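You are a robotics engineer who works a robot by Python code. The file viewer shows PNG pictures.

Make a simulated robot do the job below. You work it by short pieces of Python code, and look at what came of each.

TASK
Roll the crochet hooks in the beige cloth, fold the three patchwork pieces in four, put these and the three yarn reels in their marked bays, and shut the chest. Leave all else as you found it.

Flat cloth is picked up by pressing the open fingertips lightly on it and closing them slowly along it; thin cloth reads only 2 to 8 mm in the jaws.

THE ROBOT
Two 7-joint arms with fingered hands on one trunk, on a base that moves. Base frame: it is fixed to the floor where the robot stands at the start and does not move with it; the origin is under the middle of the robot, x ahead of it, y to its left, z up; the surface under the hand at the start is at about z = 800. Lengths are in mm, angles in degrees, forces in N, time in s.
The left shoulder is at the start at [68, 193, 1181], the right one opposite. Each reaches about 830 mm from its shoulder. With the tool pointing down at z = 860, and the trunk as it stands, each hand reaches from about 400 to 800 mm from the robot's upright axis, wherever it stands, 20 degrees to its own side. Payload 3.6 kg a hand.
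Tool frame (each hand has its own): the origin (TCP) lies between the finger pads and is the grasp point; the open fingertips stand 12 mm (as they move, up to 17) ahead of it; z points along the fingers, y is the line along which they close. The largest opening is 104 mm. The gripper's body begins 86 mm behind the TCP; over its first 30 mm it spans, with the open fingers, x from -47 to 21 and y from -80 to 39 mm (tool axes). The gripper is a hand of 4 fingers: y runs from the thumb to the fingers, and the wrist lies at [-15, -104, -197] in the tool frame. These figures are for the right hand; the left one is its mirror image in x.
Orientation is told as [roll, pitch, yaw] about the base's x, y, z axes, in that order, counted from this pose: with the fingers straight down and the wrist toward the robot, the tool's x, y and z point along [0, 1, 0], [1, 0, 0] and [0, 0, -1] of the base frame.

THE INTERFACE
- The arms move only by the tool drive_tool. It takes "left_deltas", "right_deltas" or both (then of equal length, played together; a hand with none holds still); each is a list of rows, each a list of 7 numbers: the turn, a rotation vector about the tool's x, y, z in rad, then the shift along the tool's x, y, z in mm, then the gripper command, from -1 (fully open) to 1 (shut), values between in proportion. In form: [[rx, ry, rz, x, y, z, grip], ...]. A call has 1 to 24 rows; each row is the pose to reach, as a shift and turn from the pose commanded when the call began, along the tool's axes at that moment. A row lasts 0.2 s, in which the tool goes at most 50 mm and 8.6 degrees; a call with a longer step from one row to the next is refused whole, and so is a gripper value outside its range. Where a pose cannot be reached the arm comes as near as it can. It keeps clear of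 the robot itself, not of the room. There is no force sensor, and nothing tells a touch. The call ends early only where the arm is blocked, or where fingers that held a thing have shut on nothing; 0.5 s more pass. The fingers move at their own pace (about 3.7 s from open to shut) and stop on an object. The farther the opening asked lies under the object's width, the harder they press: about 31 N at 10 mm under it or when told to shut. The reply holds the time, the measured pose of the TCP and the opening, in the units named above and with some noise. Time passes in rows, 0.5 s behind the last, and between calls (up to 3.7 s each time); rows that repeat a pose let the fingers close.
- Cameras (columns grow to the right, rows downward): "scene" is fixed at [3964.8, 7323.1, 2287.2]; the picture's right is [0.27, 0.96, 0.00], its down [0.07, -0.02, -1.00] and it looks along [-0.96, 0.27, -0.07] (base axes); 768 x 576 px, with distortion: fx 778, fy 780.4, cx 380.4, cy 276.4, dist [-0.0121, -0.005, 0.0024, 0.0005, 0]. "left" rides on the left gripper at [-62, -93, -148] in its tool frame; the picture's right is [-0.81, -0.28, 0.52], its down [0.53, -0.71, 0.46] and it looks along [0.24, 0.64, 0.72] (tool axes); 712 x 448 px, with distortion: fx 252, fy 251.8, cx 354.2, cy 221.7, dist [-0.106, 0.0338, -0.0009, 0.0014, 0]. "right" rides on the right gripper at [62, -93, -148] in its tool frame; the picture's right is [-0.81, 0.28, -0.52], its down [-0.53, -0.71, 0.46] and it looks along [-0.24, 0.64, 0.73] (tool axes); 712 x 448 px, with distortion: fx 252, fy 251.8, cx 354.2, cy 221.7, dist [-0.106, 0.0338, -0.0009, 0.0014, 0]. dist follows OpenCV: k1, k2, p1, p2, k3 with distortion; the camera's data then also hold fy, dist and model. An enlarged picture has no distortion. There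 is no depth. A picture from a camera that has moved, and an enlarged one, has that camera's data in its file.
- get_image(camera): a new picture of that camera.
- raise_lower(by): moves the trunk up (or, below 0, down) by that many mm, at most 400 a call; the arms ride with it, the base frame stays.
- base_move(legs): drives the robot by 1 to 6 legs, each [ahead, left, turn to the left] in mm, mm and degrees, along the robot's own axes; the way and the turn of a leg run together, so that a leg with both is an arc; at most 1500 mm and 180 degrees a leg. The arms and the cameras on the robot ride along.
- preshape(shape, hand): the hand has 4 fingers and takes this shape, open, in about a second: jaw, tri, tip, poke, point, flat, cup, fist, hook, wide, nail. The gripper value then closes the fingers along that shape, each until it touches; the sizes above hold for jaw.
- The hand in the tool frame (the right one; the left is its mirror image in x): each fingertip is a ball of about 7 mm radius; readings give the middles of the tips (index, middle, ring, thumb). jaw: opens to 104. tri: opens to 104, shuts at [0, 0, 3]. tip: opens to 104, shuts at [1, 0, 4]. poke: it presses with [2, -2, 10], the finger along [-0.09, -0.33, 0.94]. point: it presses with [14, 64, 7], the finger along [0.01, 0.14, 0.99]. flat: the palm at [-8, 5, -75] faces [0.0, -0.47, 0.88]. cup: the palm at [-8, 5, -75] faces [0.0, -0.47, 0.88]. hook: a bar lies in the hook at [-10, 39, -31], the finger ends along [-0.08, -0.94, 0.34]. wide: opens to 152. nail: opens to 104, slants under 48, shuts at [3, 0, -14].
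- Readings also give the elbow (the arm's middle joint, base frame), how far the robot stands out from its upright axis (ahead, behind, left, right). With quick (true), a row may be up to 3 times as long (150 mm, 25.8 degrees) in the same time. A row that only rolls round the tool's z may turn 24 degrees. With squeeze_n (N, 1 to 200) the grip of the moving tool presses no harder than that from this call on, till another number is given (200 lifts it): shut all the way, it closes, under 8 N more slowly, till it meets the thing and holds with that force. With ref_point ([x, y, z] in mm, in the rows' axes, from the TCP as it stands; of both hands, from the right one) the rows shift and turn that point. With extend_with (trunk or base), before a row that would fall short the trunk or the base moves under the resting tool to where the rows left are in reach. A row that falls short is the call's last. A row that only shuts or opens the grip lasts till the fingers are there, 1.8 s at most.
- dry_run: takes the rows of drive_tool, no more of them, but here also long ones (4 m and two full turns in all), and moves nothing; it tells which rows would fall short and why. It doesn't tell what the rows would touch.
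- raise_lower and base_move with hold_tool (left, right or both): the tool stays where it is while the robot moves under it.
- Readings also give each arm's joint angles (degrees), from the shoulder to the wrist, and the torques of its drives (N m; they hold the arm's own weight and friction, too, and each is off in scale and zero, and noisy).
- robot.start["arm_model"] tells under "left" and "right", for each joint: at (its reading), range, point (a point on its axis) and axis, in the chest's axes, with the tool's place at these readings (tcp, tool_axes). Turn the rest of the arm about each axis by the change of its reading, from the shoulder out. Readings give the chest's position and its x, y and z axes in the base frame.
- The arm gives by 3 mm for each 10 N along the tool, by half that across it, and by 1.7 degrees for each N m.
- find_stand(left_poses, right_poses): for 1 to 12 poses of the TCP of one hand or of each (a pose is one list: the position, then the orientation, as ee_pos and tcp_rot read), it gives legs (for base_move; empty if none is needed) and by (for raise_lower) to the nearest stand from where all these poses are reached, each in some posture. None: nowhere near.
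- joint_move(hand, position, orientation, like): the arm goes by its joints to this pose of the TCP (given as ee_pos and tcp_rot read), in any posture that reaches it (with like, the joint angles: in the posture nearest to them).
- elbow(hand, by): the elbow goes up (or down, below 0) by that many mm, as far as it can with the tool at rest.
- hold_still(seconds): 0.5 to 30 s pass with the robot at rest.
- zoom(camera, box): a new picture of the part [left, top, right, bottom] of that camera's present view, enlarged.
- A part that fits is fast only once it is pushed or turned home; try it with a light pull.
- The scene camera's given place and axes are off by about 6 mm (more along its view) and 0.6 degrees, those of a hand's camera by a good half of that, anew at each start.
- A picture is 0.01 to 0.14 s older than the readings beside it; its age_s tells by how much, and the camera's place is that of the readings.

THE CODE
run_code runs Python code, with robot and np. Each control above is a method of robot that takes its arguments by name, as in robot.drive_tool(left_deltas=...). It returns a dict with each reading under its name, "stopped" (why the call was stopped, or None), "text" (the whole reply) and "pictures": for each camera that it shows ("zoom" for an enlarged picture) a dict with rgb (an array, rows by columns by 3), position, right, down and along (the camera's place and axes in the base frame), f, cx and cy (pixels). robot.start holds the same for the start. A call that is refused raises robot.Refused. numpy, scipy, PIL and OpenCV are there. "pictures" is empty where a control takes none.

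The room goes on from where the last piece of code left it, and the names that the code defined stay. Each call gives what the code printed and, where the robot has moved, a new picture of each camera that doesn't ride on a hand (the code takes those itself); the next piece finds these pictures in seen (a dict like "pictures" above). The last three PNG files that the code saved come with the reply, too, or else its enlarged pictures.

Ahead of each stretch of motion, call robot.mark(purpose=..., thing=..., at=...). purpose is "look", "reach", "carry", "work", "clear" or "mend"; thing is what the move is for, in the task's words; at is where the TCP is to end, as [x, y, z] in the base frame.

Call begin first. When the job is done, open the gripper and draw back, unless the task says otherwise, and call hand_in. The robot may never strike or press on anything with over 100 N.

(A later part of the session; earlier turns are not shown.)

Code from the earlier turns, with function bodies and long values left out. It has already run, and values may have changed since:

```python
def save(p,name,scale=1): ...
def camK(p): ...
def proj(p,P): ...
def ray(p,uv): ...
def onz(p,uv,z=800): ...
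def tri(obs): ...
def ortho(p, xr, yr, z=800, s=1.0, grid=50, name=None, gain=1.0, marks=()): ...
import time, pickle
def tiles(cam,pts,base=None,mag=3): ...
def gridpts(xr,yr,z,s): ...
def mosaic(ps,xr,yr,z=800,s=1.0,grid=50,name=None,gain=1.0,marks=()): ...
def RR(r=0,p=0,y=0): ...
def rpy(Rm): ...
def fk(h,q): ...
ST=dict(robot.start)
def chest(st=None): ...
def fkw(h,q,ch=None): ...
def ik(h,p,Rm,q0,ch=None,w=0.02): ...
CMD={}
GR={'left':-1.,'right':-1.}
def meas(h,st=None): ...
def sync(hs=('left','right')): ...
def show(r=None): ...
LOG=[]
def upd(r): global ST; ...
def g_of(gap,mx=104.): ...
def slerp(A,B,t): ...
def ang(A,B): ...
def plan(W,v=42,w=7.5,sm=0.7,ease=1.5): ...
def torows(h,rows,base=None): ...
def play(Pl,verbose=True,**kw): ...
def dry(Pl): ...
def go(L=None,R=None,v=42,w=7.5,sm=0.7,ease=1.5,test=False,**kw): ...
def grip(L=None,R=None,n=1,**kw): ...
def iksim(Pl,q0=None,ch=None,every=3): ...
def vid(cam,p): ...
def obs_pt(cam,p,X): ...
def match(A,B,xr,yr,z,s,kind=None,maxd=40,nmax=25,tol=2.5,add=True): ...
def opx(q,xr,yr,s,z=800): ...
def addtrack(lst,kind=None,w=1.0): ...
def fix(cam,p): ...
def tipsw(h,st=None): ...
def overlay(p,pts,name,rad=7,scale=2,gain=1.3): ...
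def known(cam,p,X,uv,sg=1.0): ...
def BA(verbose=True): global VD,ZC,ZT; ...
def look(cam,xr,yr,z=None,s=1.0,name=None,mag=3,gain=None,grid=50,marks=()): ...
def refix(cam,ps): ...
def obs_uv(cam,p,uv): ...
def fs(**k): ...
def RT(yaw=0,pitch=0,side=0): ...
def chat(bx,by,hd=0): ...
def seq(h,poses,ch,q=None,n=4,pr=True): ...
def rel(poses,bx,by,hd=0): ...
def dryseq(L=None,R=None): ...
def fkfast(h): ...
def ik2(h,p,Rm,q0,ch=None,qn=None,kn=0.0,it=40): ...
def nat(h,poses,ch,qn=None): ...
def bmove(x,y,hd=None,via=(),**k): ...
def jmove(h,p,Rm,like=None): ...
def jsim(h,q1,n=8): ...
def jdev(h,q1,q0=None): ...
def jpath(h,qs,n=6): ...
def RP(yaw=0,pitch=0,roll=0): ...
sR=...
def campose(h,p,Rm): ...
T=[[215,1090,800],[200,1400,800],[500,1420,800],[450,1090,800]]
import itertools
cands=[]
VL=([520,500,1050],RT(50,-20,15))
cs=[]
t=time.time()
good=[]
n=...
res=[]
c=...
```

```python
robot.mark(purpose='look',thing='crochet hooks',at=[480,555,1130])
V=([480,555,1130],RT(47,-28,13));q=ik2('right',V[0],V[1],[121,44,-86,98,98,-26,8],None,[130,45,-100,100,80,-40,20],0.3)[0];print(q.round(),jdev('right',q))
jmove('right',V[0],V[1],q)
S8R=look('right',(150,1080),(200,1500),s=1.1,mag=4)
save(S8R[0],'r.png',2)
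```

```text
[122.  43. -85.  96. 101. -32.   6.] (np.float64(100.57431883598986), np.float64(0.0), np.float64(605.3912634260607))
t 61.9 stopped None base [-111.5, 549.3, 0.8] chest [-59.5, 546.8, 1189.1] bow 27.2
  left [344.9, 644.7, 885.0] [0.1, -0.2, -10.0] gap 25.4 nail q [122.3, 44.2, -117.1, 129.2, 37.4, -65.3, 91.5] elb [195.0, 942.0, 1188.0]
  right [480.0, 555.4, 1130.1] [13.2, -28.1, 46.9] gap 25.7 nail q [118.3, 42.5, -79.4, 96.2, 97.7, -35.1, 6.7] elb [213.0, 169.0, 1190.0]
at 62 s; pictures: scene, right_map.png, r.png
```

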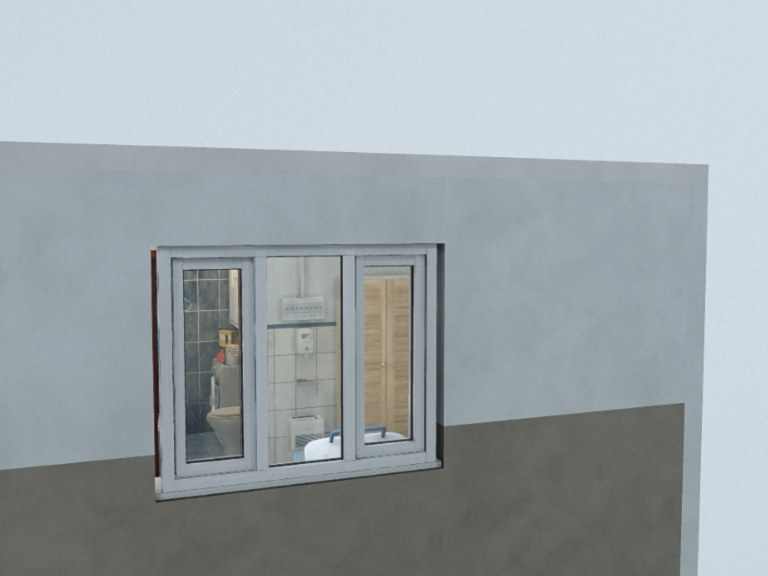

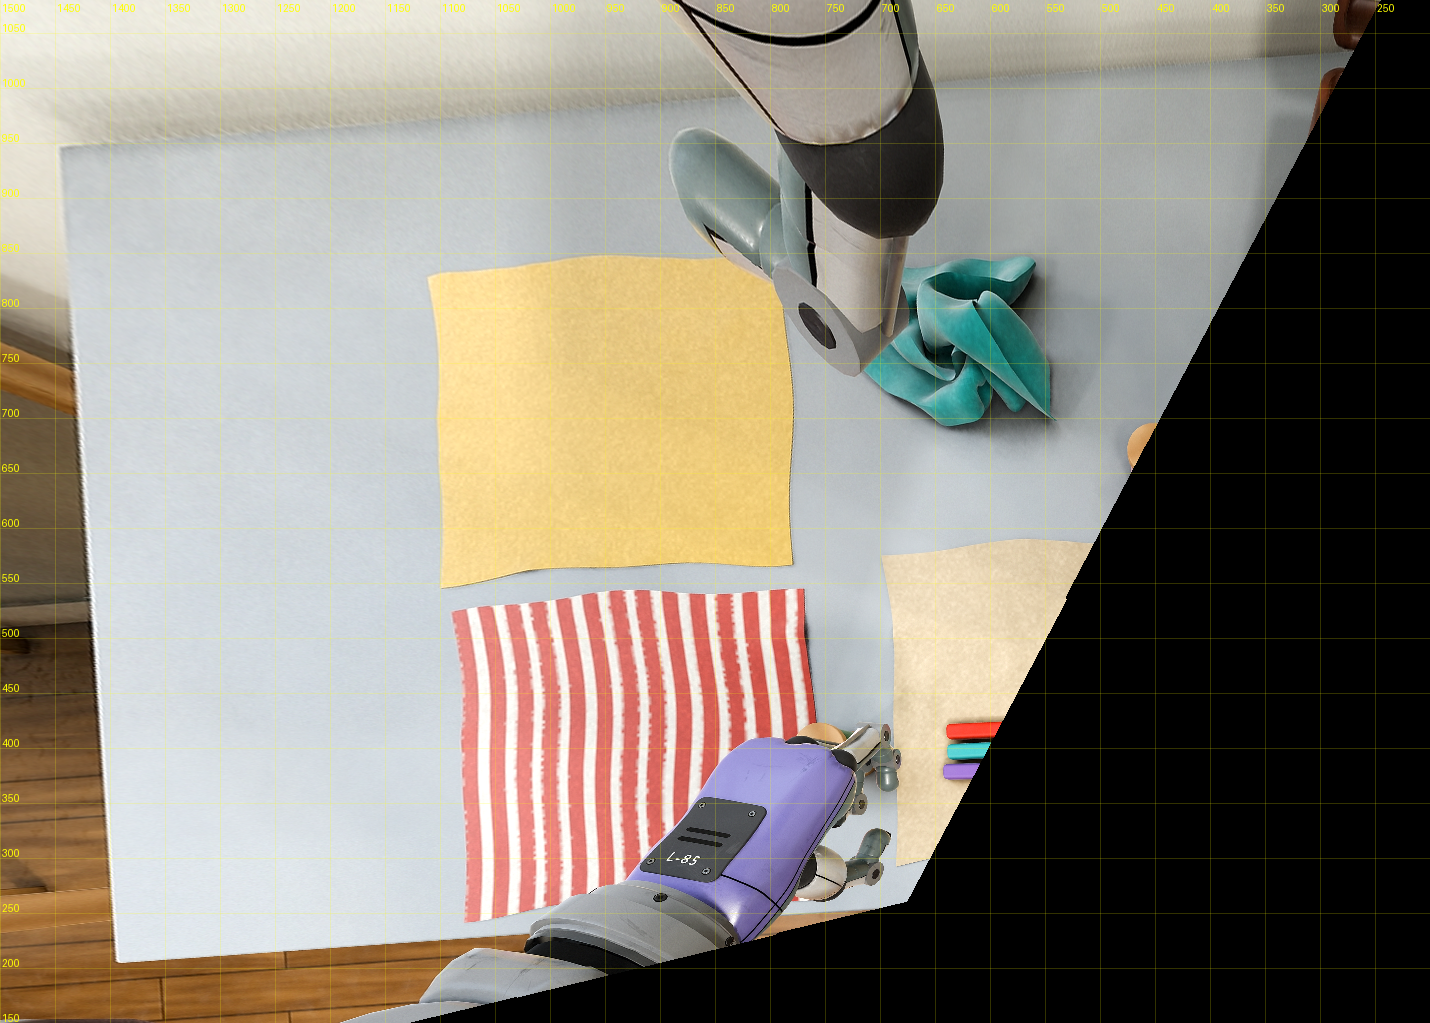

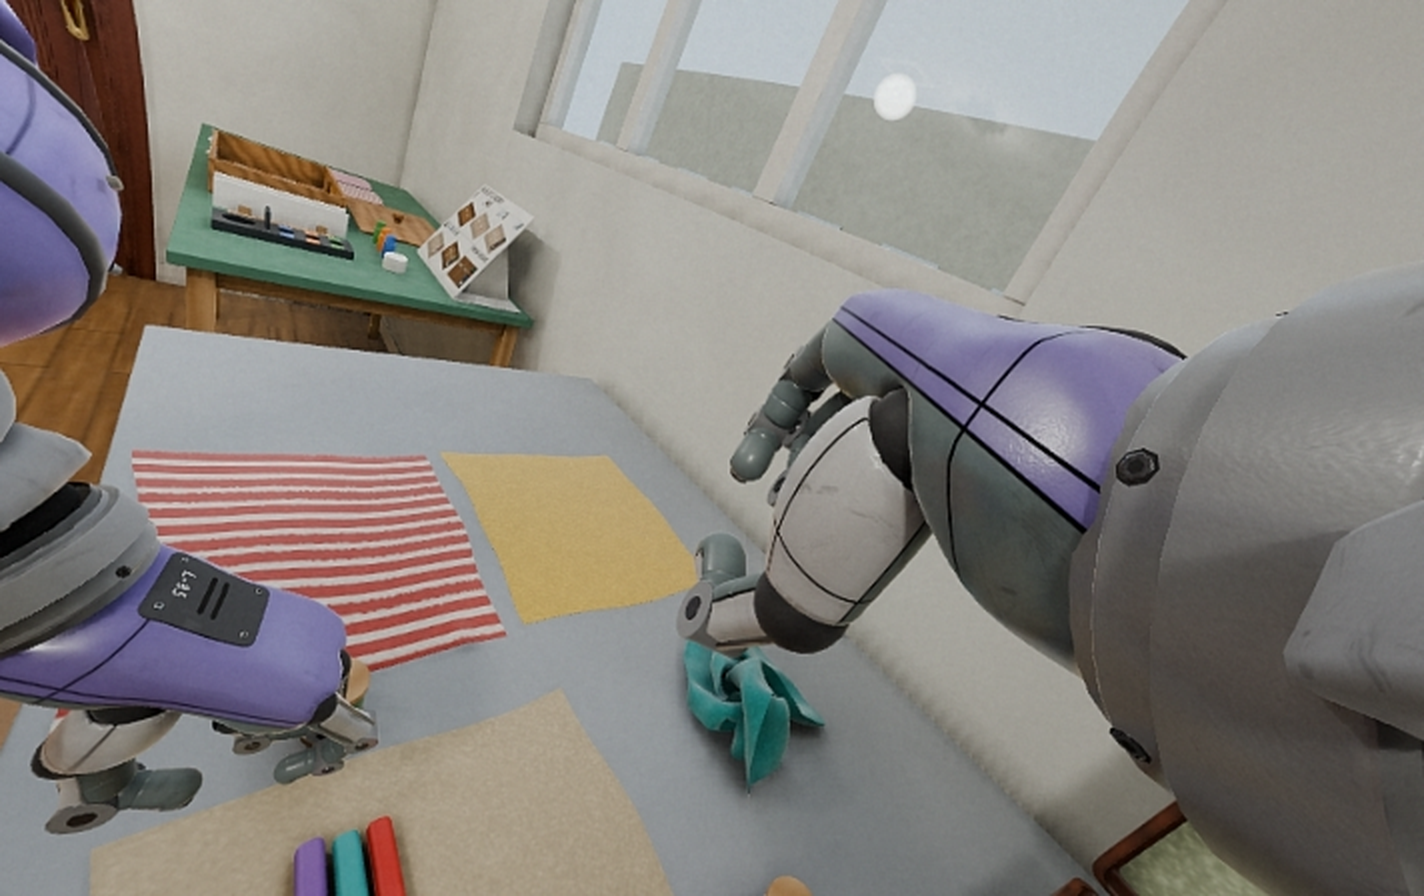

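```python
robot.mark(purpose='reach',thing='beige cloth, near edge',at=[333,475,815])
upd(robot.preshape(shape='jaw',hand='left'));upd(robot.preshape(shape='jaw',hand='right'));GR['left']=GR['right']=-1.
g=g_of(36)
Pl=go(L=[([338,645,875],RP(-10),g),([329,645,840],RP(-10),g)],R=[([365,470,920],RP(18),g),([336,475,840],RP(14),g)],v=[42,30],test=True)
play(Pl)
print(ST['left_fingertips'],ST['right_fingertips']);print(tipsw('left').round(1),tipsw('right').round(1))
S9L=look('left',(270,450),(520,760),s=3,grid=10,marks=tipsw('left'));S9R=look('right',(270,450),(400,640),s=3,grid=10,marks=tipsw('right'))
```

```text
rows 11
every row is in reach
left fingertips at the last pose, as now bent (base frame): [[386.0, 629.0, 837.0], [389.0, 646.0, 836.0], [392.0, 663.0, 840.0], [270.0, 656.0, 838.0]]
right fingertips at the last pose, as now bent (base frame): [[391.0, 495.0, 837.0], [396.0, 479.0, 836.0], [400.0, 463.0, 840.0], [279.0, 461.0, 838.0]]
NOTE ["left joints allow a turn about the tool's z of: [50.0, -100.0]", "right joints allow a turn about the tool's z of: [100.0, -50.0]"]
left rows 11 at [329.  645.6 840.5] [0.1, -0.2, -10.0] err [0.  0.6 0.5] 0.2 gap 35.4 q [115, 44, -119, 129, 28, -66, 96]
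right rows 11 at [335.3 475.5 839.9] [0.2, -0.1, 14.2] err [-0.7  0.5 -0.1] 0.3 gap 35.4 q [102, 45, -103, 127, 28, -70, 83]
[[-6.0, 25.0, 4.0], [11.3, 24.8, 4.2], [26.4, 26.1, 1.3], [-0.1, -25.6, 3.3]] [[5.7, 23.5, 4.3], [-11.4, 23.9, 4.3], [-27.1, 24.5, 0.0], [0.3, -25.4, 3.1]]
[[352.6 635.4 836.6]
 [355.4 652.4 836.4]
 [359.3 667.1 839.3]
 [303.8 650.  837.1]] [[356.7 486.8 835.7]
 [361.3 470.3 835.6]
 [365.7 455.2 839.8]
 [310.6 469.6 836.8]]
at 67 s; pictures: scene, left_map.png, right_map.png
```

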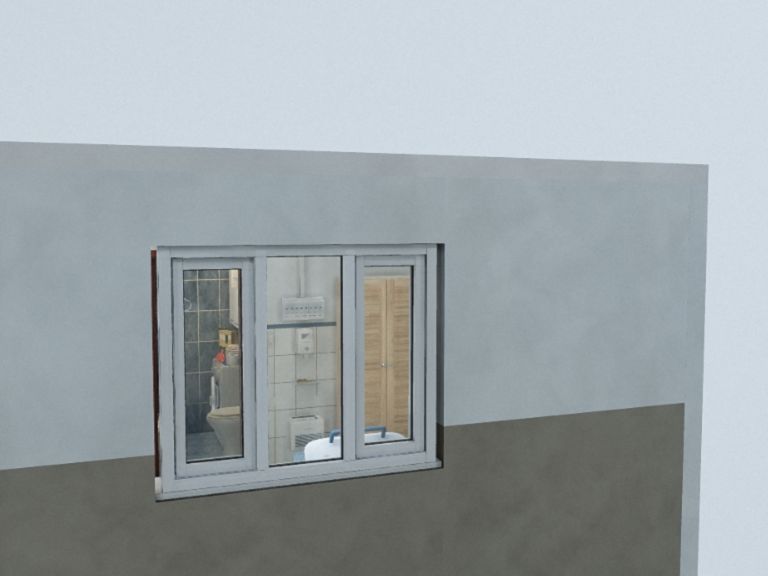

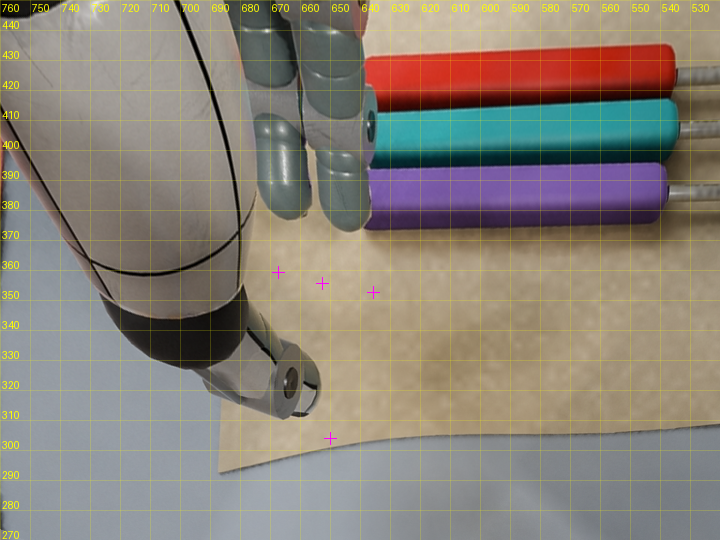

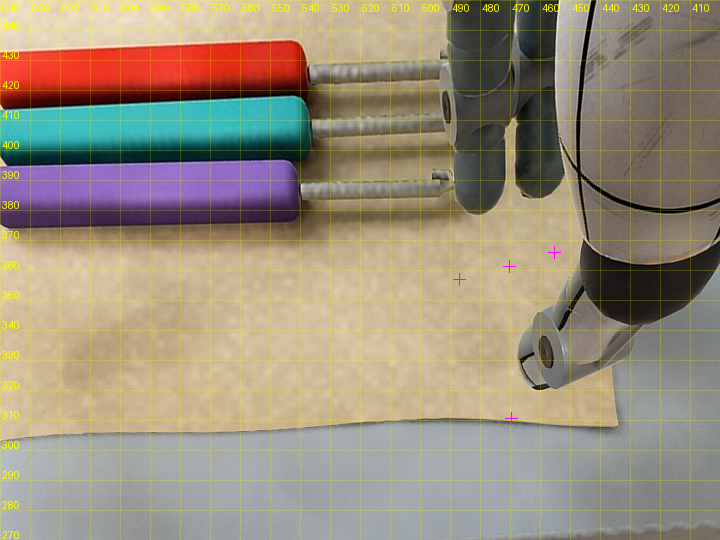

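```python
go(L=[([330.7,645,820],None,None),([330.7,645,810.5],None,None)],R=[([339,475,820],None,None),([339,475,810.5],None,None)],v=[15,6],squeeze_n=20)
print(ST['left_fingertips'],ST['right_fingertips'])
for h in('left','right'):print(LOG[-2][h+'_joint torques'],ST[h+'_joint torques'])
def tipview(h,name=None,w=200):
    b=[356-w//2+(10 if h=='left' else -10),280-int(w*.315),356+w//2+(10 if h=='left' else -10),280+int(w*.315)]
    z=fix(h,robot.zoom(camera=h,box=b)['pictures']['zoom']);overlay(z,[],name or h+'_tip.png',gain=1.3 if h=='right' else 1.);return z
tipview('left');tipview('right');
```

```text
NOTE ["left joints allow a turn about the tool's z of: [50.0, -100.0]", "right joints allow a turn about the tool's z of: [100.0, -50.0]"]
left rows 5 at [330.4 644.9 812. ] [0.1, -0.2, -10.0] err [-0.3 -0.1  1.5] 0.2 gap 35.4 q [111, 42, -121, 125, 24, -64, 97]
right rows 5 at [338.8 475.3 812.3] [0.2, -0.1, 14.2] err [-0.2  0.3  1.8] 0.3 gap 36.7 q [98, 44, -104, 123, 24, -67, 84]
[[-6.0, 25.0, 4.0], [11.3, 24.8, 4.2], [26.4, 26.1, 1.3], [-0.1, -25.6, 3.3]] [[5.7, 23.5, 4.3], [-10.5, 25.1, 4.0], [-27.1, 24.5, 0.0], [0.3, -26.0, 2.9]]
[11.48, 0.03, 5.04, 1.95, -0.61, 0.01, -0.07] [10.36, -0.32, 4.42, 1.54, -0.2, 0.0, -0.08]
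[12.08, 0.27, 6.23, 1.91, -0.49, 0.25, -0.04] [10.84, 0.57, 4.9, 2.05, -0.16, 0.1, -0.04]
at 69 s; pictures: scene, left_tip.png, right_tip.png
```

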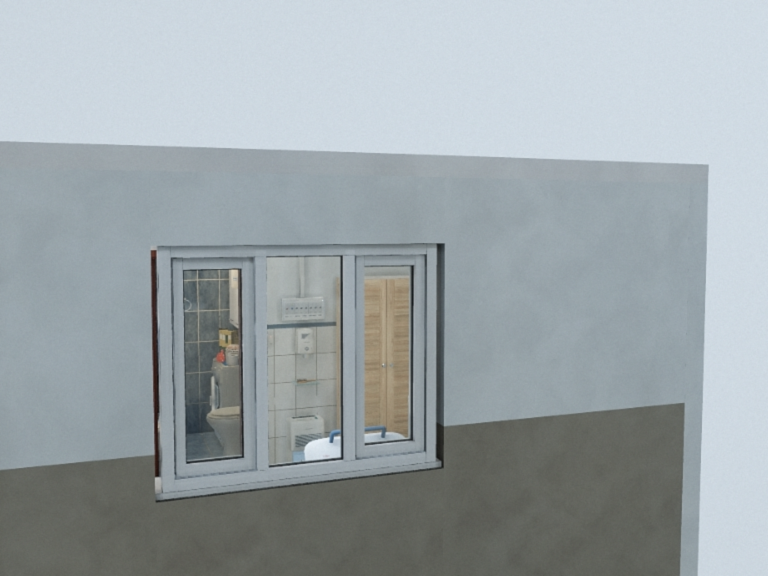

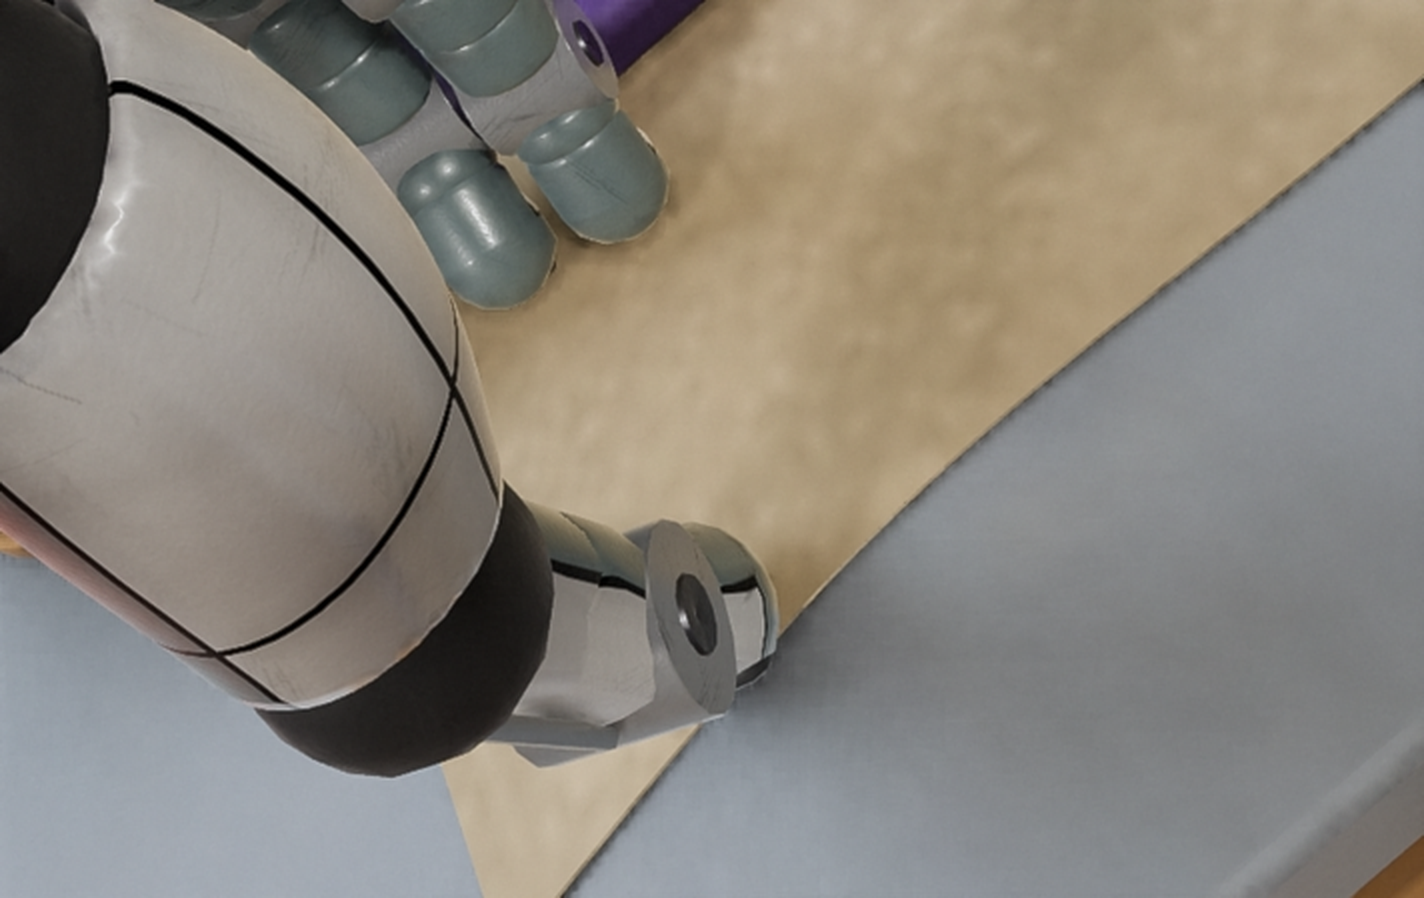

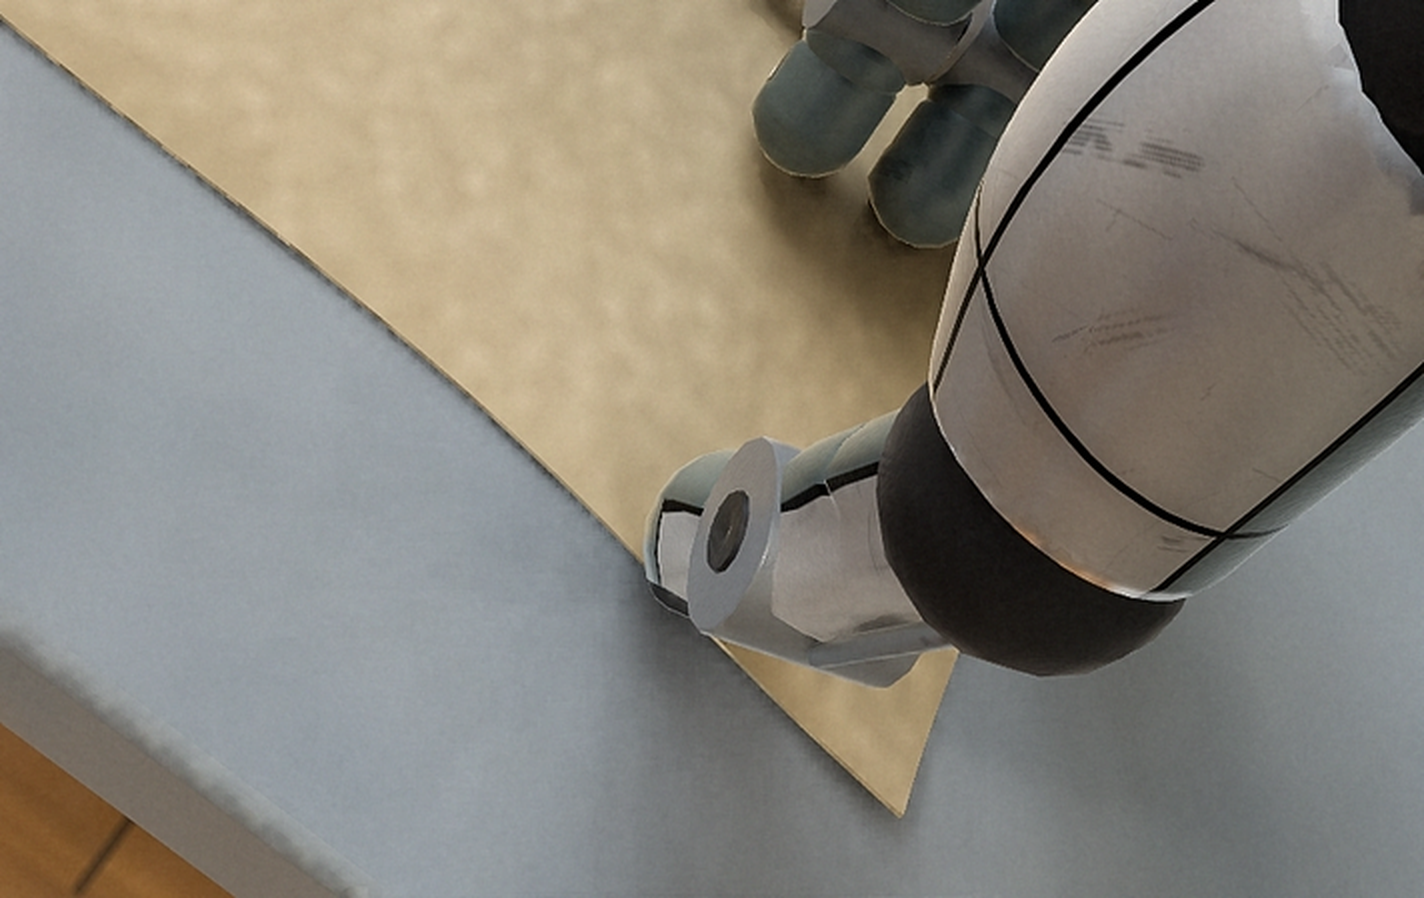

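```python
robot.mark(purpose='work',thing='beige cloth, roll over the hooks',at=[405,475,835])
grip(L=1.0,R=1.0,n=10)
print(ST['left_fingertips'],ST['right_fingertips'])
tipview('left',w=260);tipview('right',w=260);
```

```text
NOTE ["left joints allow a turn about the tool's z of: [50.0, -100.0]", "right joints allow a turn about the tool's z of: [100.0, -50.0]"]
left rows 10 at [330.9 644.7 812.7] [0.1, -0.4, -10.0] err [ 0.2 -0.3  2.2] 0.4 gap 0.0 q [111, 42, -121, 125, 23, -64, 97]
right rows 10 at [338.7 475.1 812.1] [0.2, -0.2, 14.2] err [-0.3  0.1  1.6] 0.3 gap 5.7 q [98, 44, -104, 123, 24, -67, 84]
[[-5.5, 6.1, 4.6], [11.4, 3.1, 4.5], [26.7, 0.1, -0.8], [0.5, -3.6, 4.2]] [[7.0, 10.8, 3.9], [-11.0, 8.2, 2.6], [-26.9, 5.4, 1.1], [1.3, -1.4, 0.3]]
at 73 s; pictures: scene, left_tip.png, right_tip.png
```

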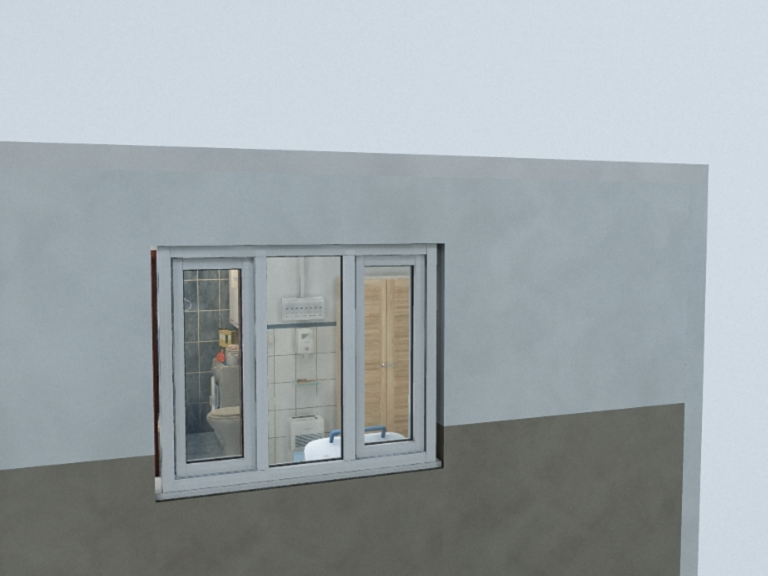

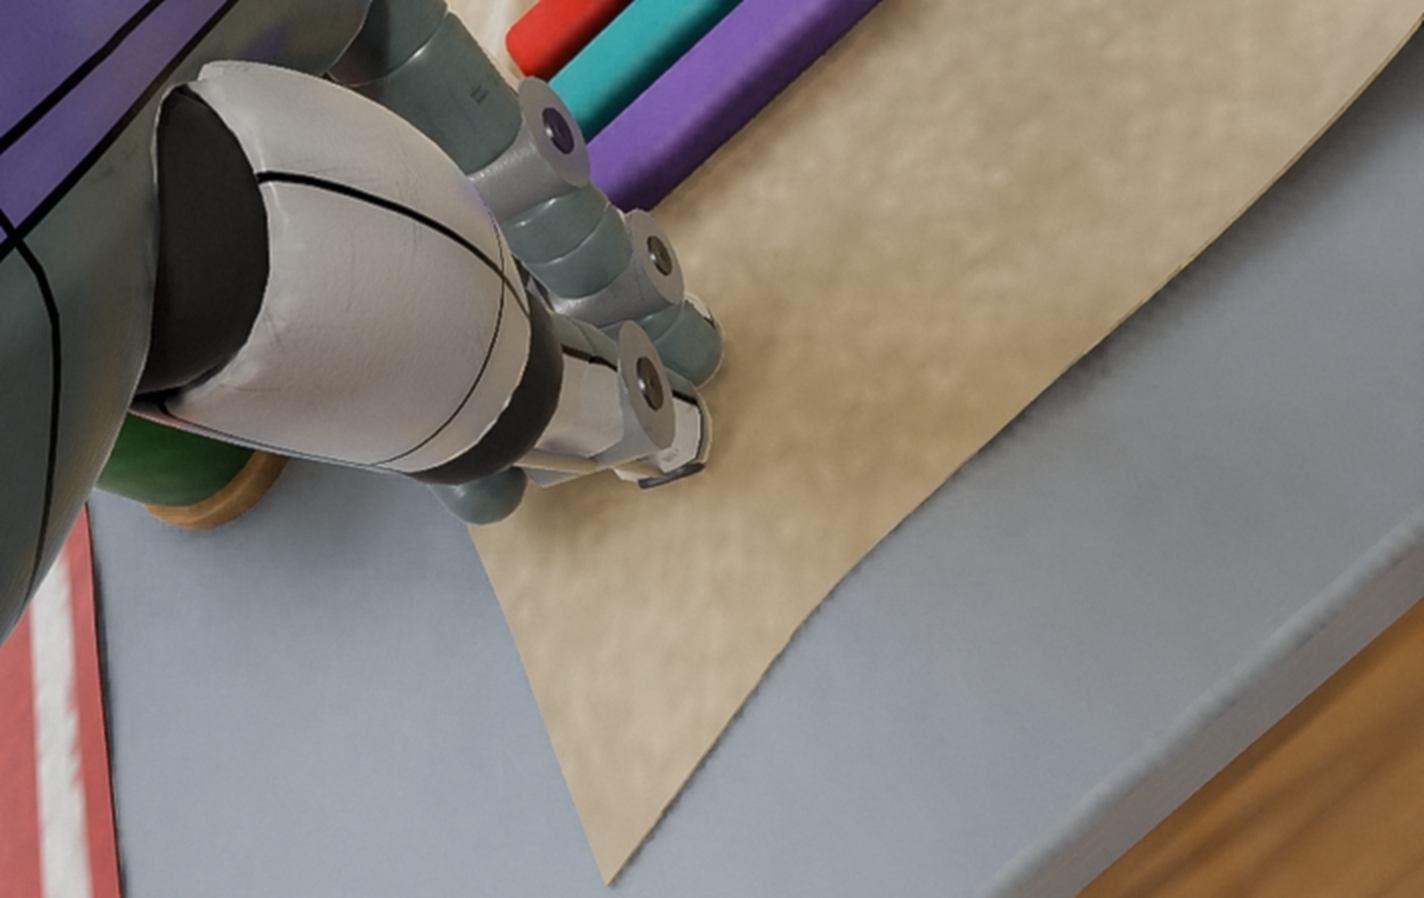

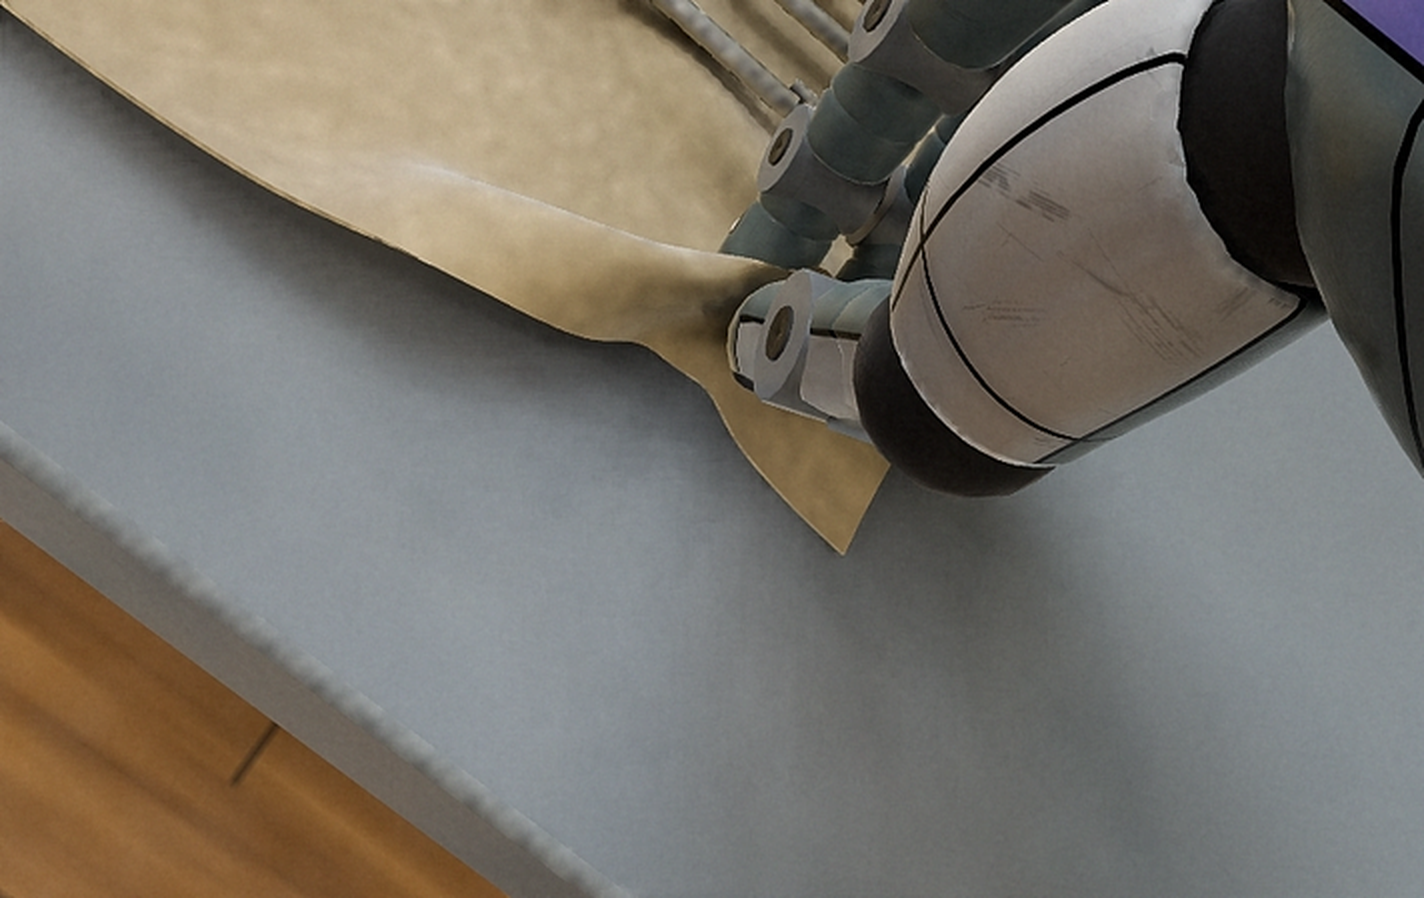

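```python
S=look('left',(250,450),(480,760),s=3.5,grid=10,marks=tipsw('left'))
S=look('right',(250,450),(400,680),s=3.5,grid=10,marks=tipsw('right'))
```

```text
at 73 s; pictures: left_map.png, right_map.png
```

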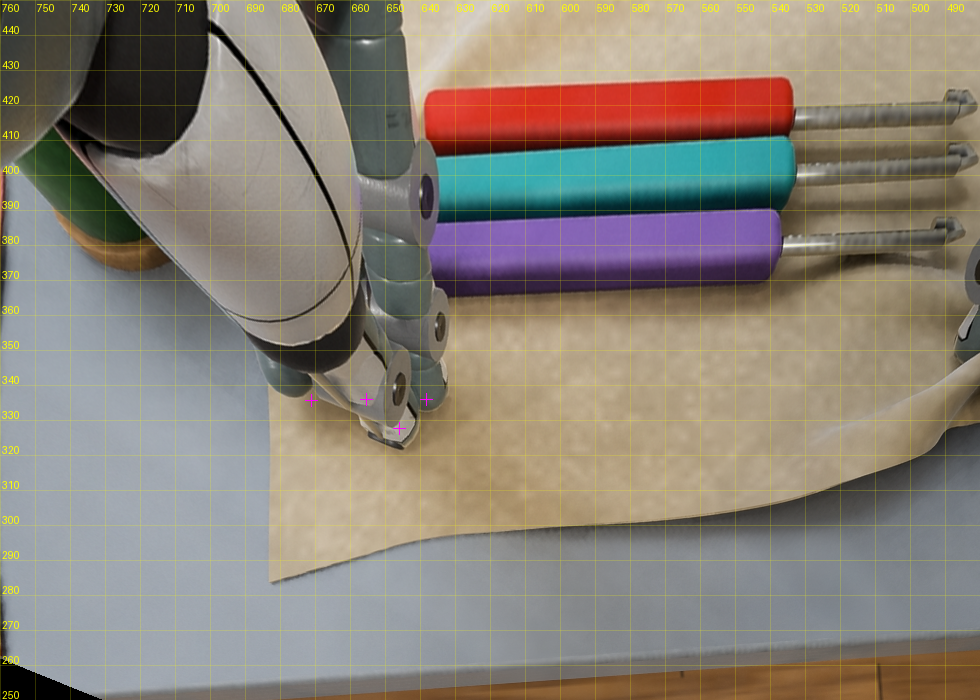

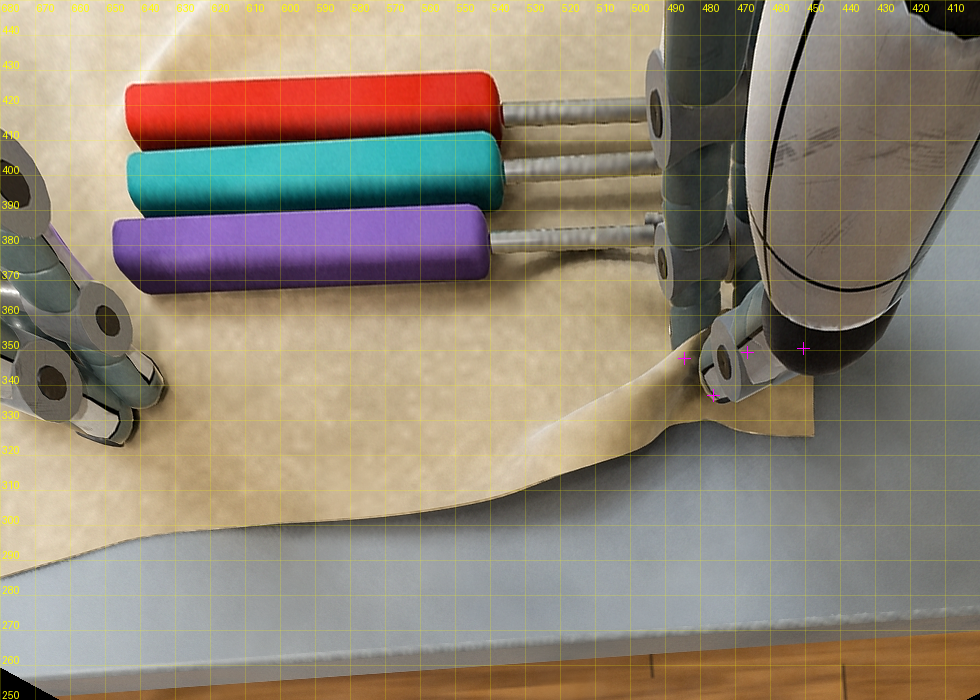

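```python
robot.mark(purpose='mend',thing='beige cloth, near edge',at=[329,646,809])
go(L=[([330.7,645,822],None,1.)],v=12,ease=1,verbose=False)
go(L=[([329,646,822],RP(-10,-1),g_of(42)),([329,646,821],None,None),([329,646,809],None,None)],v=[0.35,1,6],ease=0.5,sm=0.3)
print(ST['left_fingertips'],tipsw('left').round(1))
if ST['left_finger_gap']>36:
    grip(L=1.0,n=10)
print(ST['left_fingertips'])
tipview('left',w=260);
```

```text
NOTE ["left joints allow a turn about the tool's z of: [50.0, -100.0]"]
left rows 10 at [328.2 645.7 811.8] [0.1, -0.8, -10.0] err [-0.8 -0.3  2.8] 0.2 gap 43.7 q [110, 42, -120, 125, 22, -64, 97]
[[-5.3, 28.3, 3.8], [11.3, 27.8, 3.1], [26.8, 29.8, 0.4], [1.1, -29.3, 2.1]] [[355.2 635.6 808.4]
 [357.6 652.  809.1]
 [362.2 666.9 811.9]
 [299.6 651.9 809.3]]
NOTE ["left joints allow a turn about the tool's z of: [50.0, -100.0]"]
left rows 10 at [328.4 645.8 810.9] [0.0, -1.1, -10.1] err [-0.6 -0.2  1.9] 0.2 gap 6.8 q [110, 43, -120, 125, 22, -64, 98]
[[-3.9, 10.1, 3.8], [10.6, 6.6, 1.8], [26.4, 6.8, -0.6], [-0.2, -2.4, -0.4]]
at 80 s; pictures: scene, left_tip.png
```

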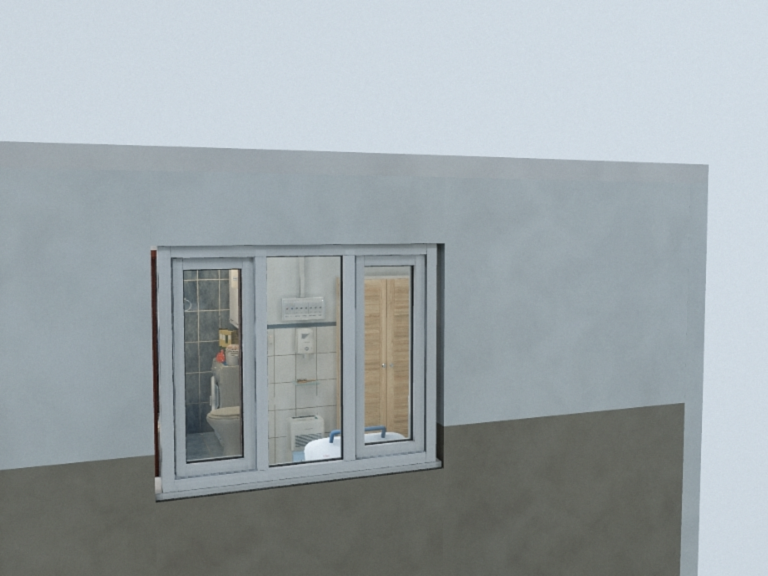

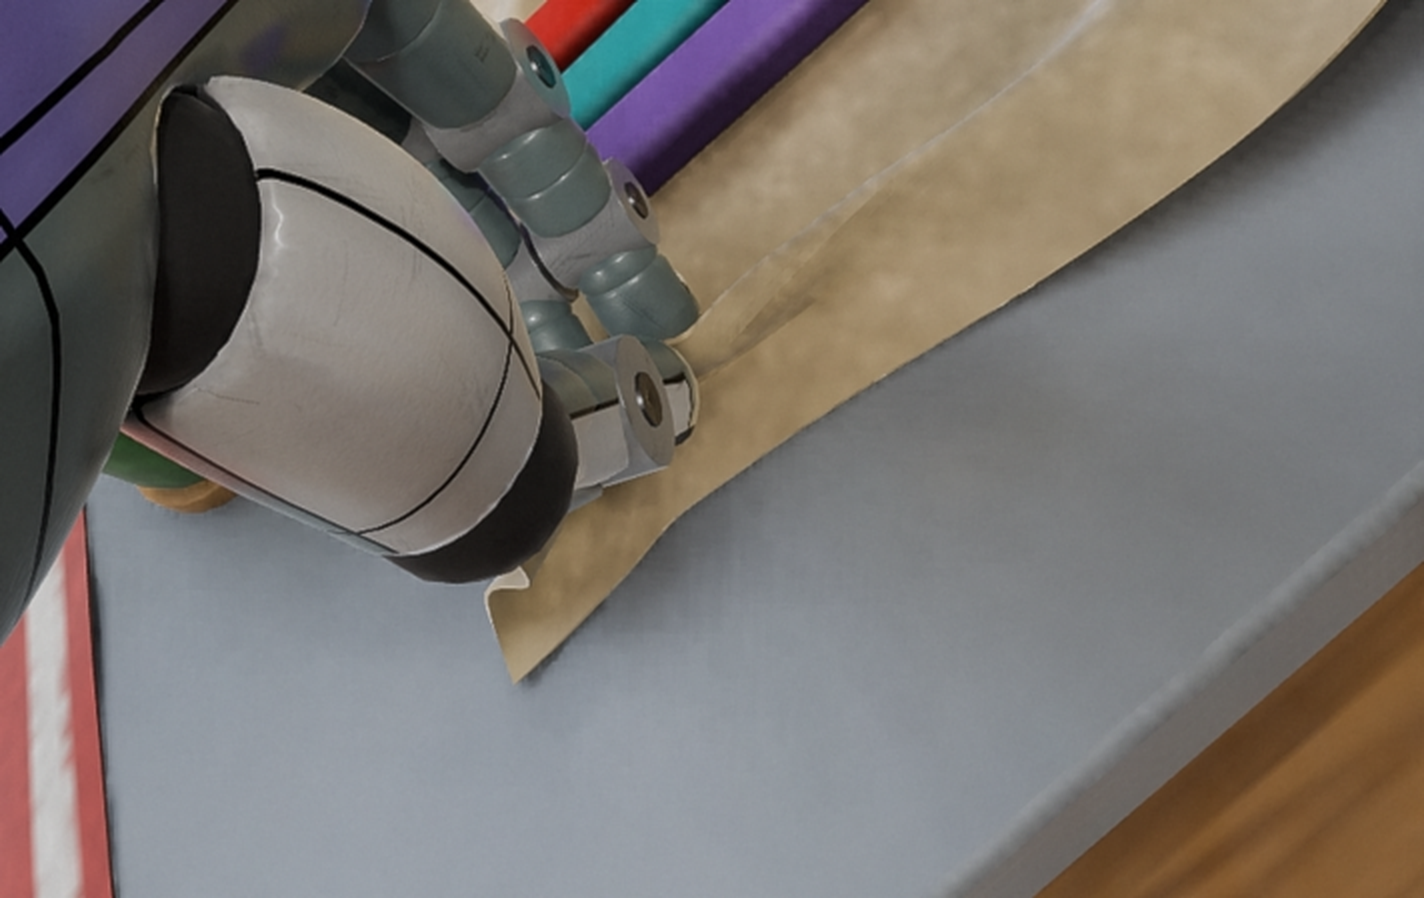

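```python
robot.mark(purpose='work',thing='beige cloth, roll over the hooks',at=[400,475,835])
WL=[([332,646,826],RP(-10,5),None),([360,646,846],RP(-10,35),None)];WR=[([341,475,826],RP(14,5),None),([366,475,846],RP(14,35),None)]
for pt in (55,65,75):
    dryseq(L=[w[:2] for w in WL]+[([395,646,838],RP(-10,pt))],R=[w[:2] for w in WR]+[([400,475,838],RP(14,pt))])
go(L=WL,R=WR,v=[10,14],w=6)
tipview('left',w=340);tipview('right',w=340);
```

```text
every row is in reach
every row is in reach
left hand would fall short: row 3 (row 3: the arm is stretched; short by 8.0 mm and 8.0 degrees; the last pose is in reach with the trunk moved by -100.0 mm; with extend_with the robot looks for a place from which the rows are in reach)
right hand would fall short: row 3 (row 3: the arm is stretched; short by 8.0 mm and 9.0 degrees; the last pose is in reach with the trunk moved by -100.0 mm; with extend_with the robot looks for a place from which the rows are in reach)
NOTE ["left joints allow a turn about the tool's z of: [100.0, -110.0]", "right joints allow a turn about the tool's z of: [110.0, -100.0]"]
left rows 9 at [359.1 645.5 846.4] [-7.2, 34.3, -12.4] err [-0.9 -0.5  0.4] 0.3 gap 4.9 q [120, 33, -115, 94, 93, -60, 50]
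right rows 9 at [365.8 475.5 846.4] [9.8, 33.6, 17.1] err [-0.2  0.5  0.4] 0.3 gap 3.8 q [108, 34, -98, 92, 85, -69, 48]
at 82 s; pictures: scene, left_tip.png, right_tip.png
```

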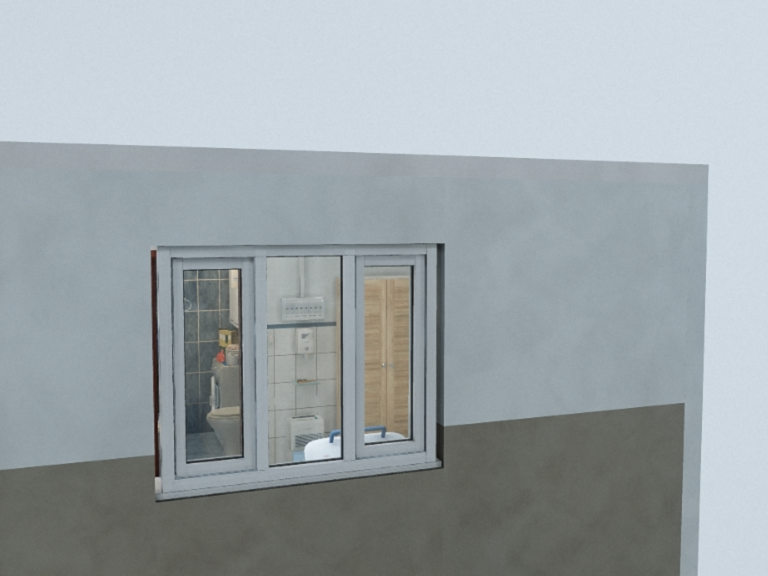

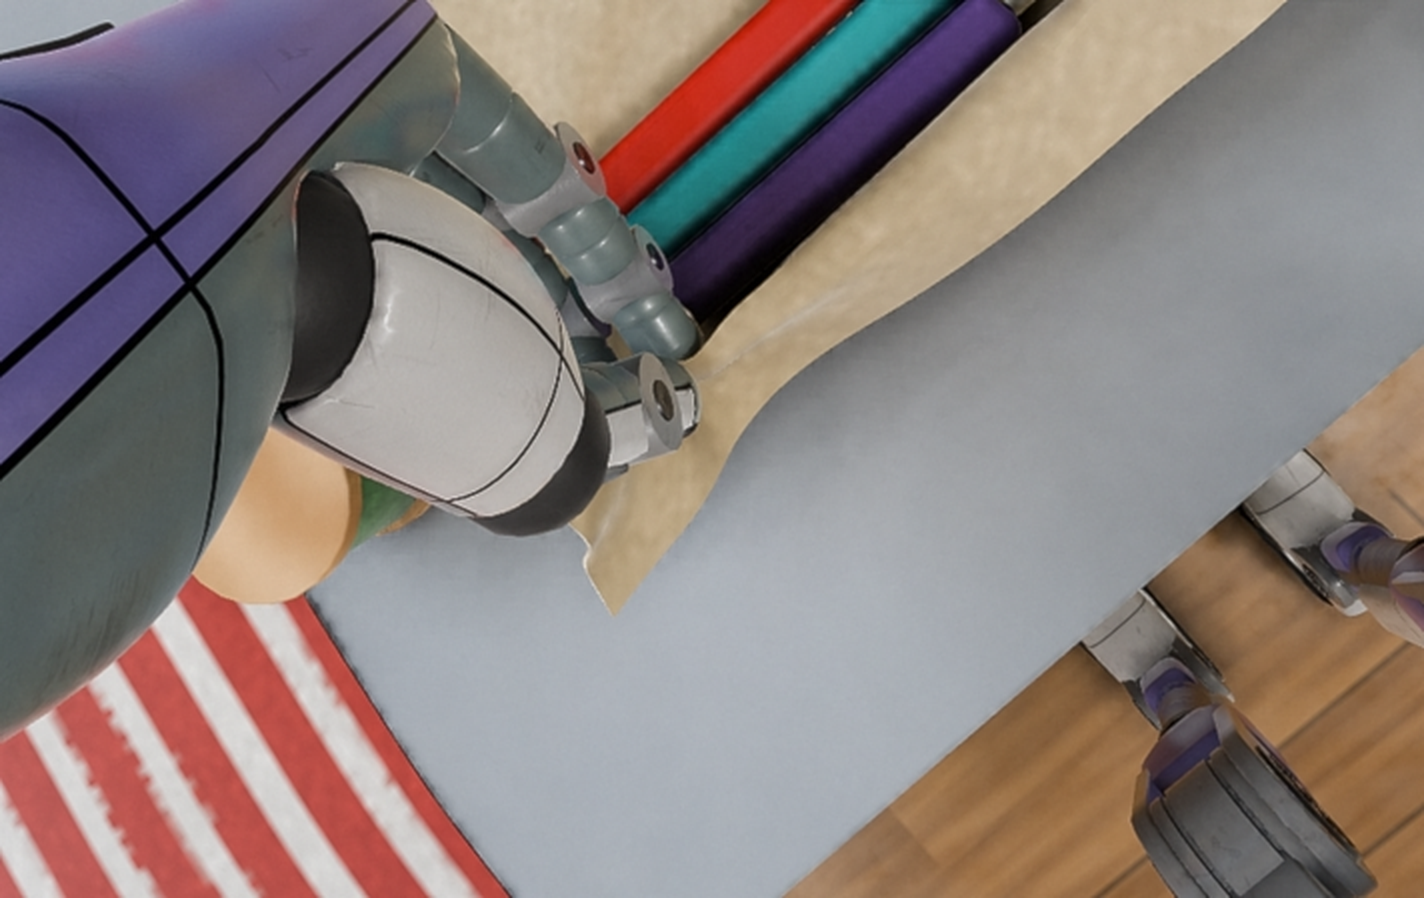

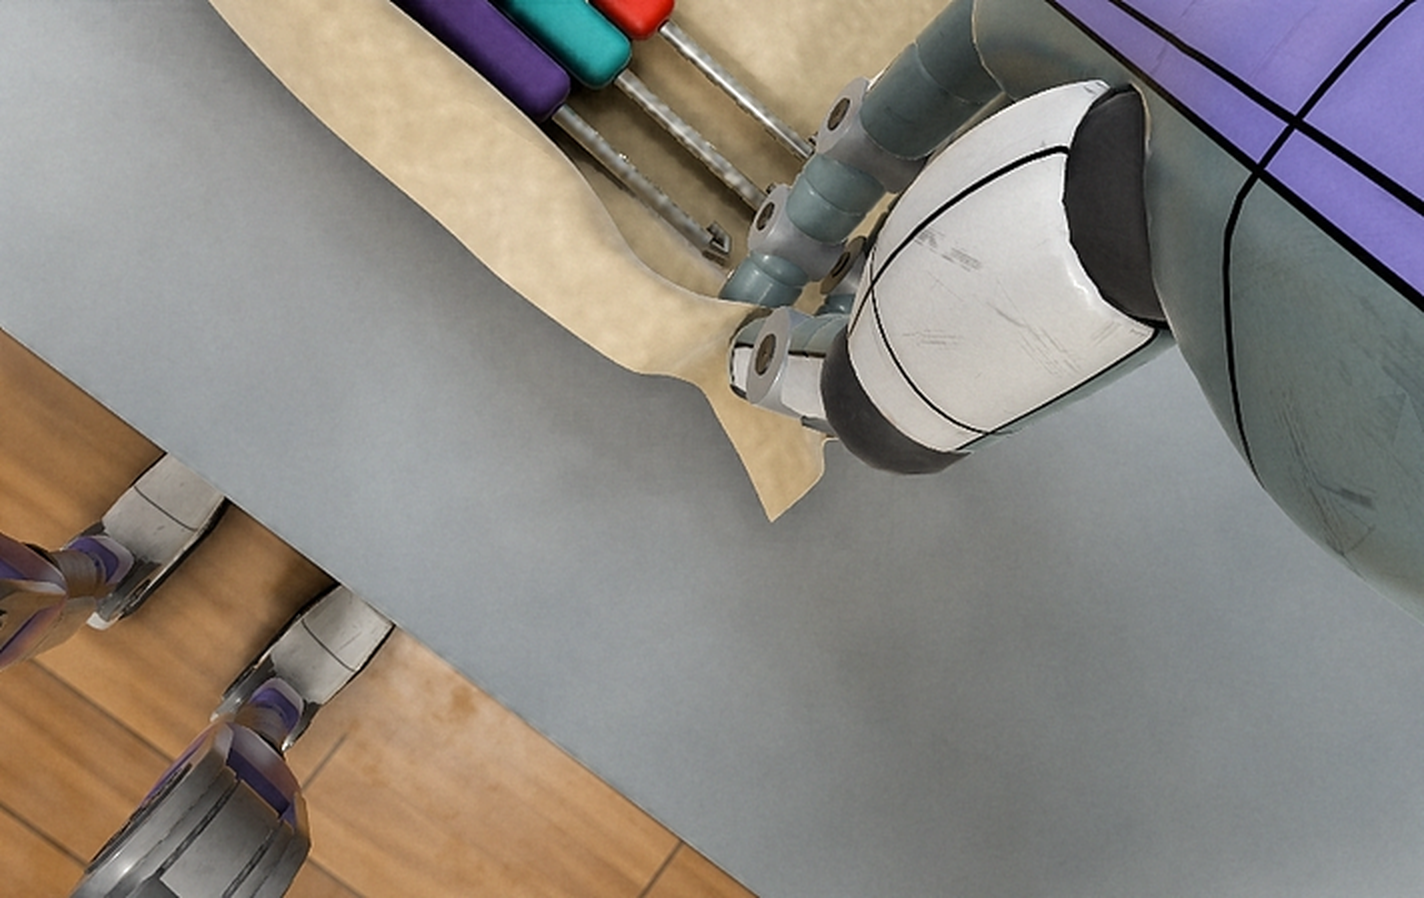

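```python
WL=[([385,646,843],RP(-10,50),None),([402,646,833],RP(-10,60),None)];WR=[([390,475,843],RP(14,50),None),([408,475,833],RP(14,60),None)]
Pl=go(L=WL,R=WR,v=[12,10],w=5,test=True)
play(Pl)
tipview('left',w=340);tipview('right',w=340);
S=look('left',(270,520),(400,760),z=815,s=3,grid=20,marks=tipsw('left'))
```

```text
rows 7
every row is in reach
left fingertips at the last pose, as now bent (base frame): [[403.0, 639.0, 823.0], [404.0, 656.0, 826.0], [406.0, 672.0, 826.0], [401.0, 645.0, 834.0]]
right fingertips at the last pose, as now bent (base frame): [[409.0, 484.0, 823.0], [411.0, 465.0, 824.0], [412.0, 450.0, 823.0], [407.0, 475.0, 834.0]]
NOTE ["left joints allow a turn about the tool's z of: [20.0, -30.0]", "right joints allow a turn about the tool's z of: [30.0, -10.0]"]
left rows 7 at [401.3 646.4 833.3] [-16.9, 58.6, -19.8] err [-0.7  0.4  0.3] 0.3 gap 4.9 q [106, 8, -109, 32, 116, -90, 13]
right rows 7 at [407.3 475.8 833.3] [22.9, 57.0, 26.7] err [-0.7  0.8  0.3] 0.2 gap 3.8 q [102, 6, -93, 27, 104, -93, 12]
at 84 s; pictures: scene, left_tip.png, right_tip.png, left_map.png
```

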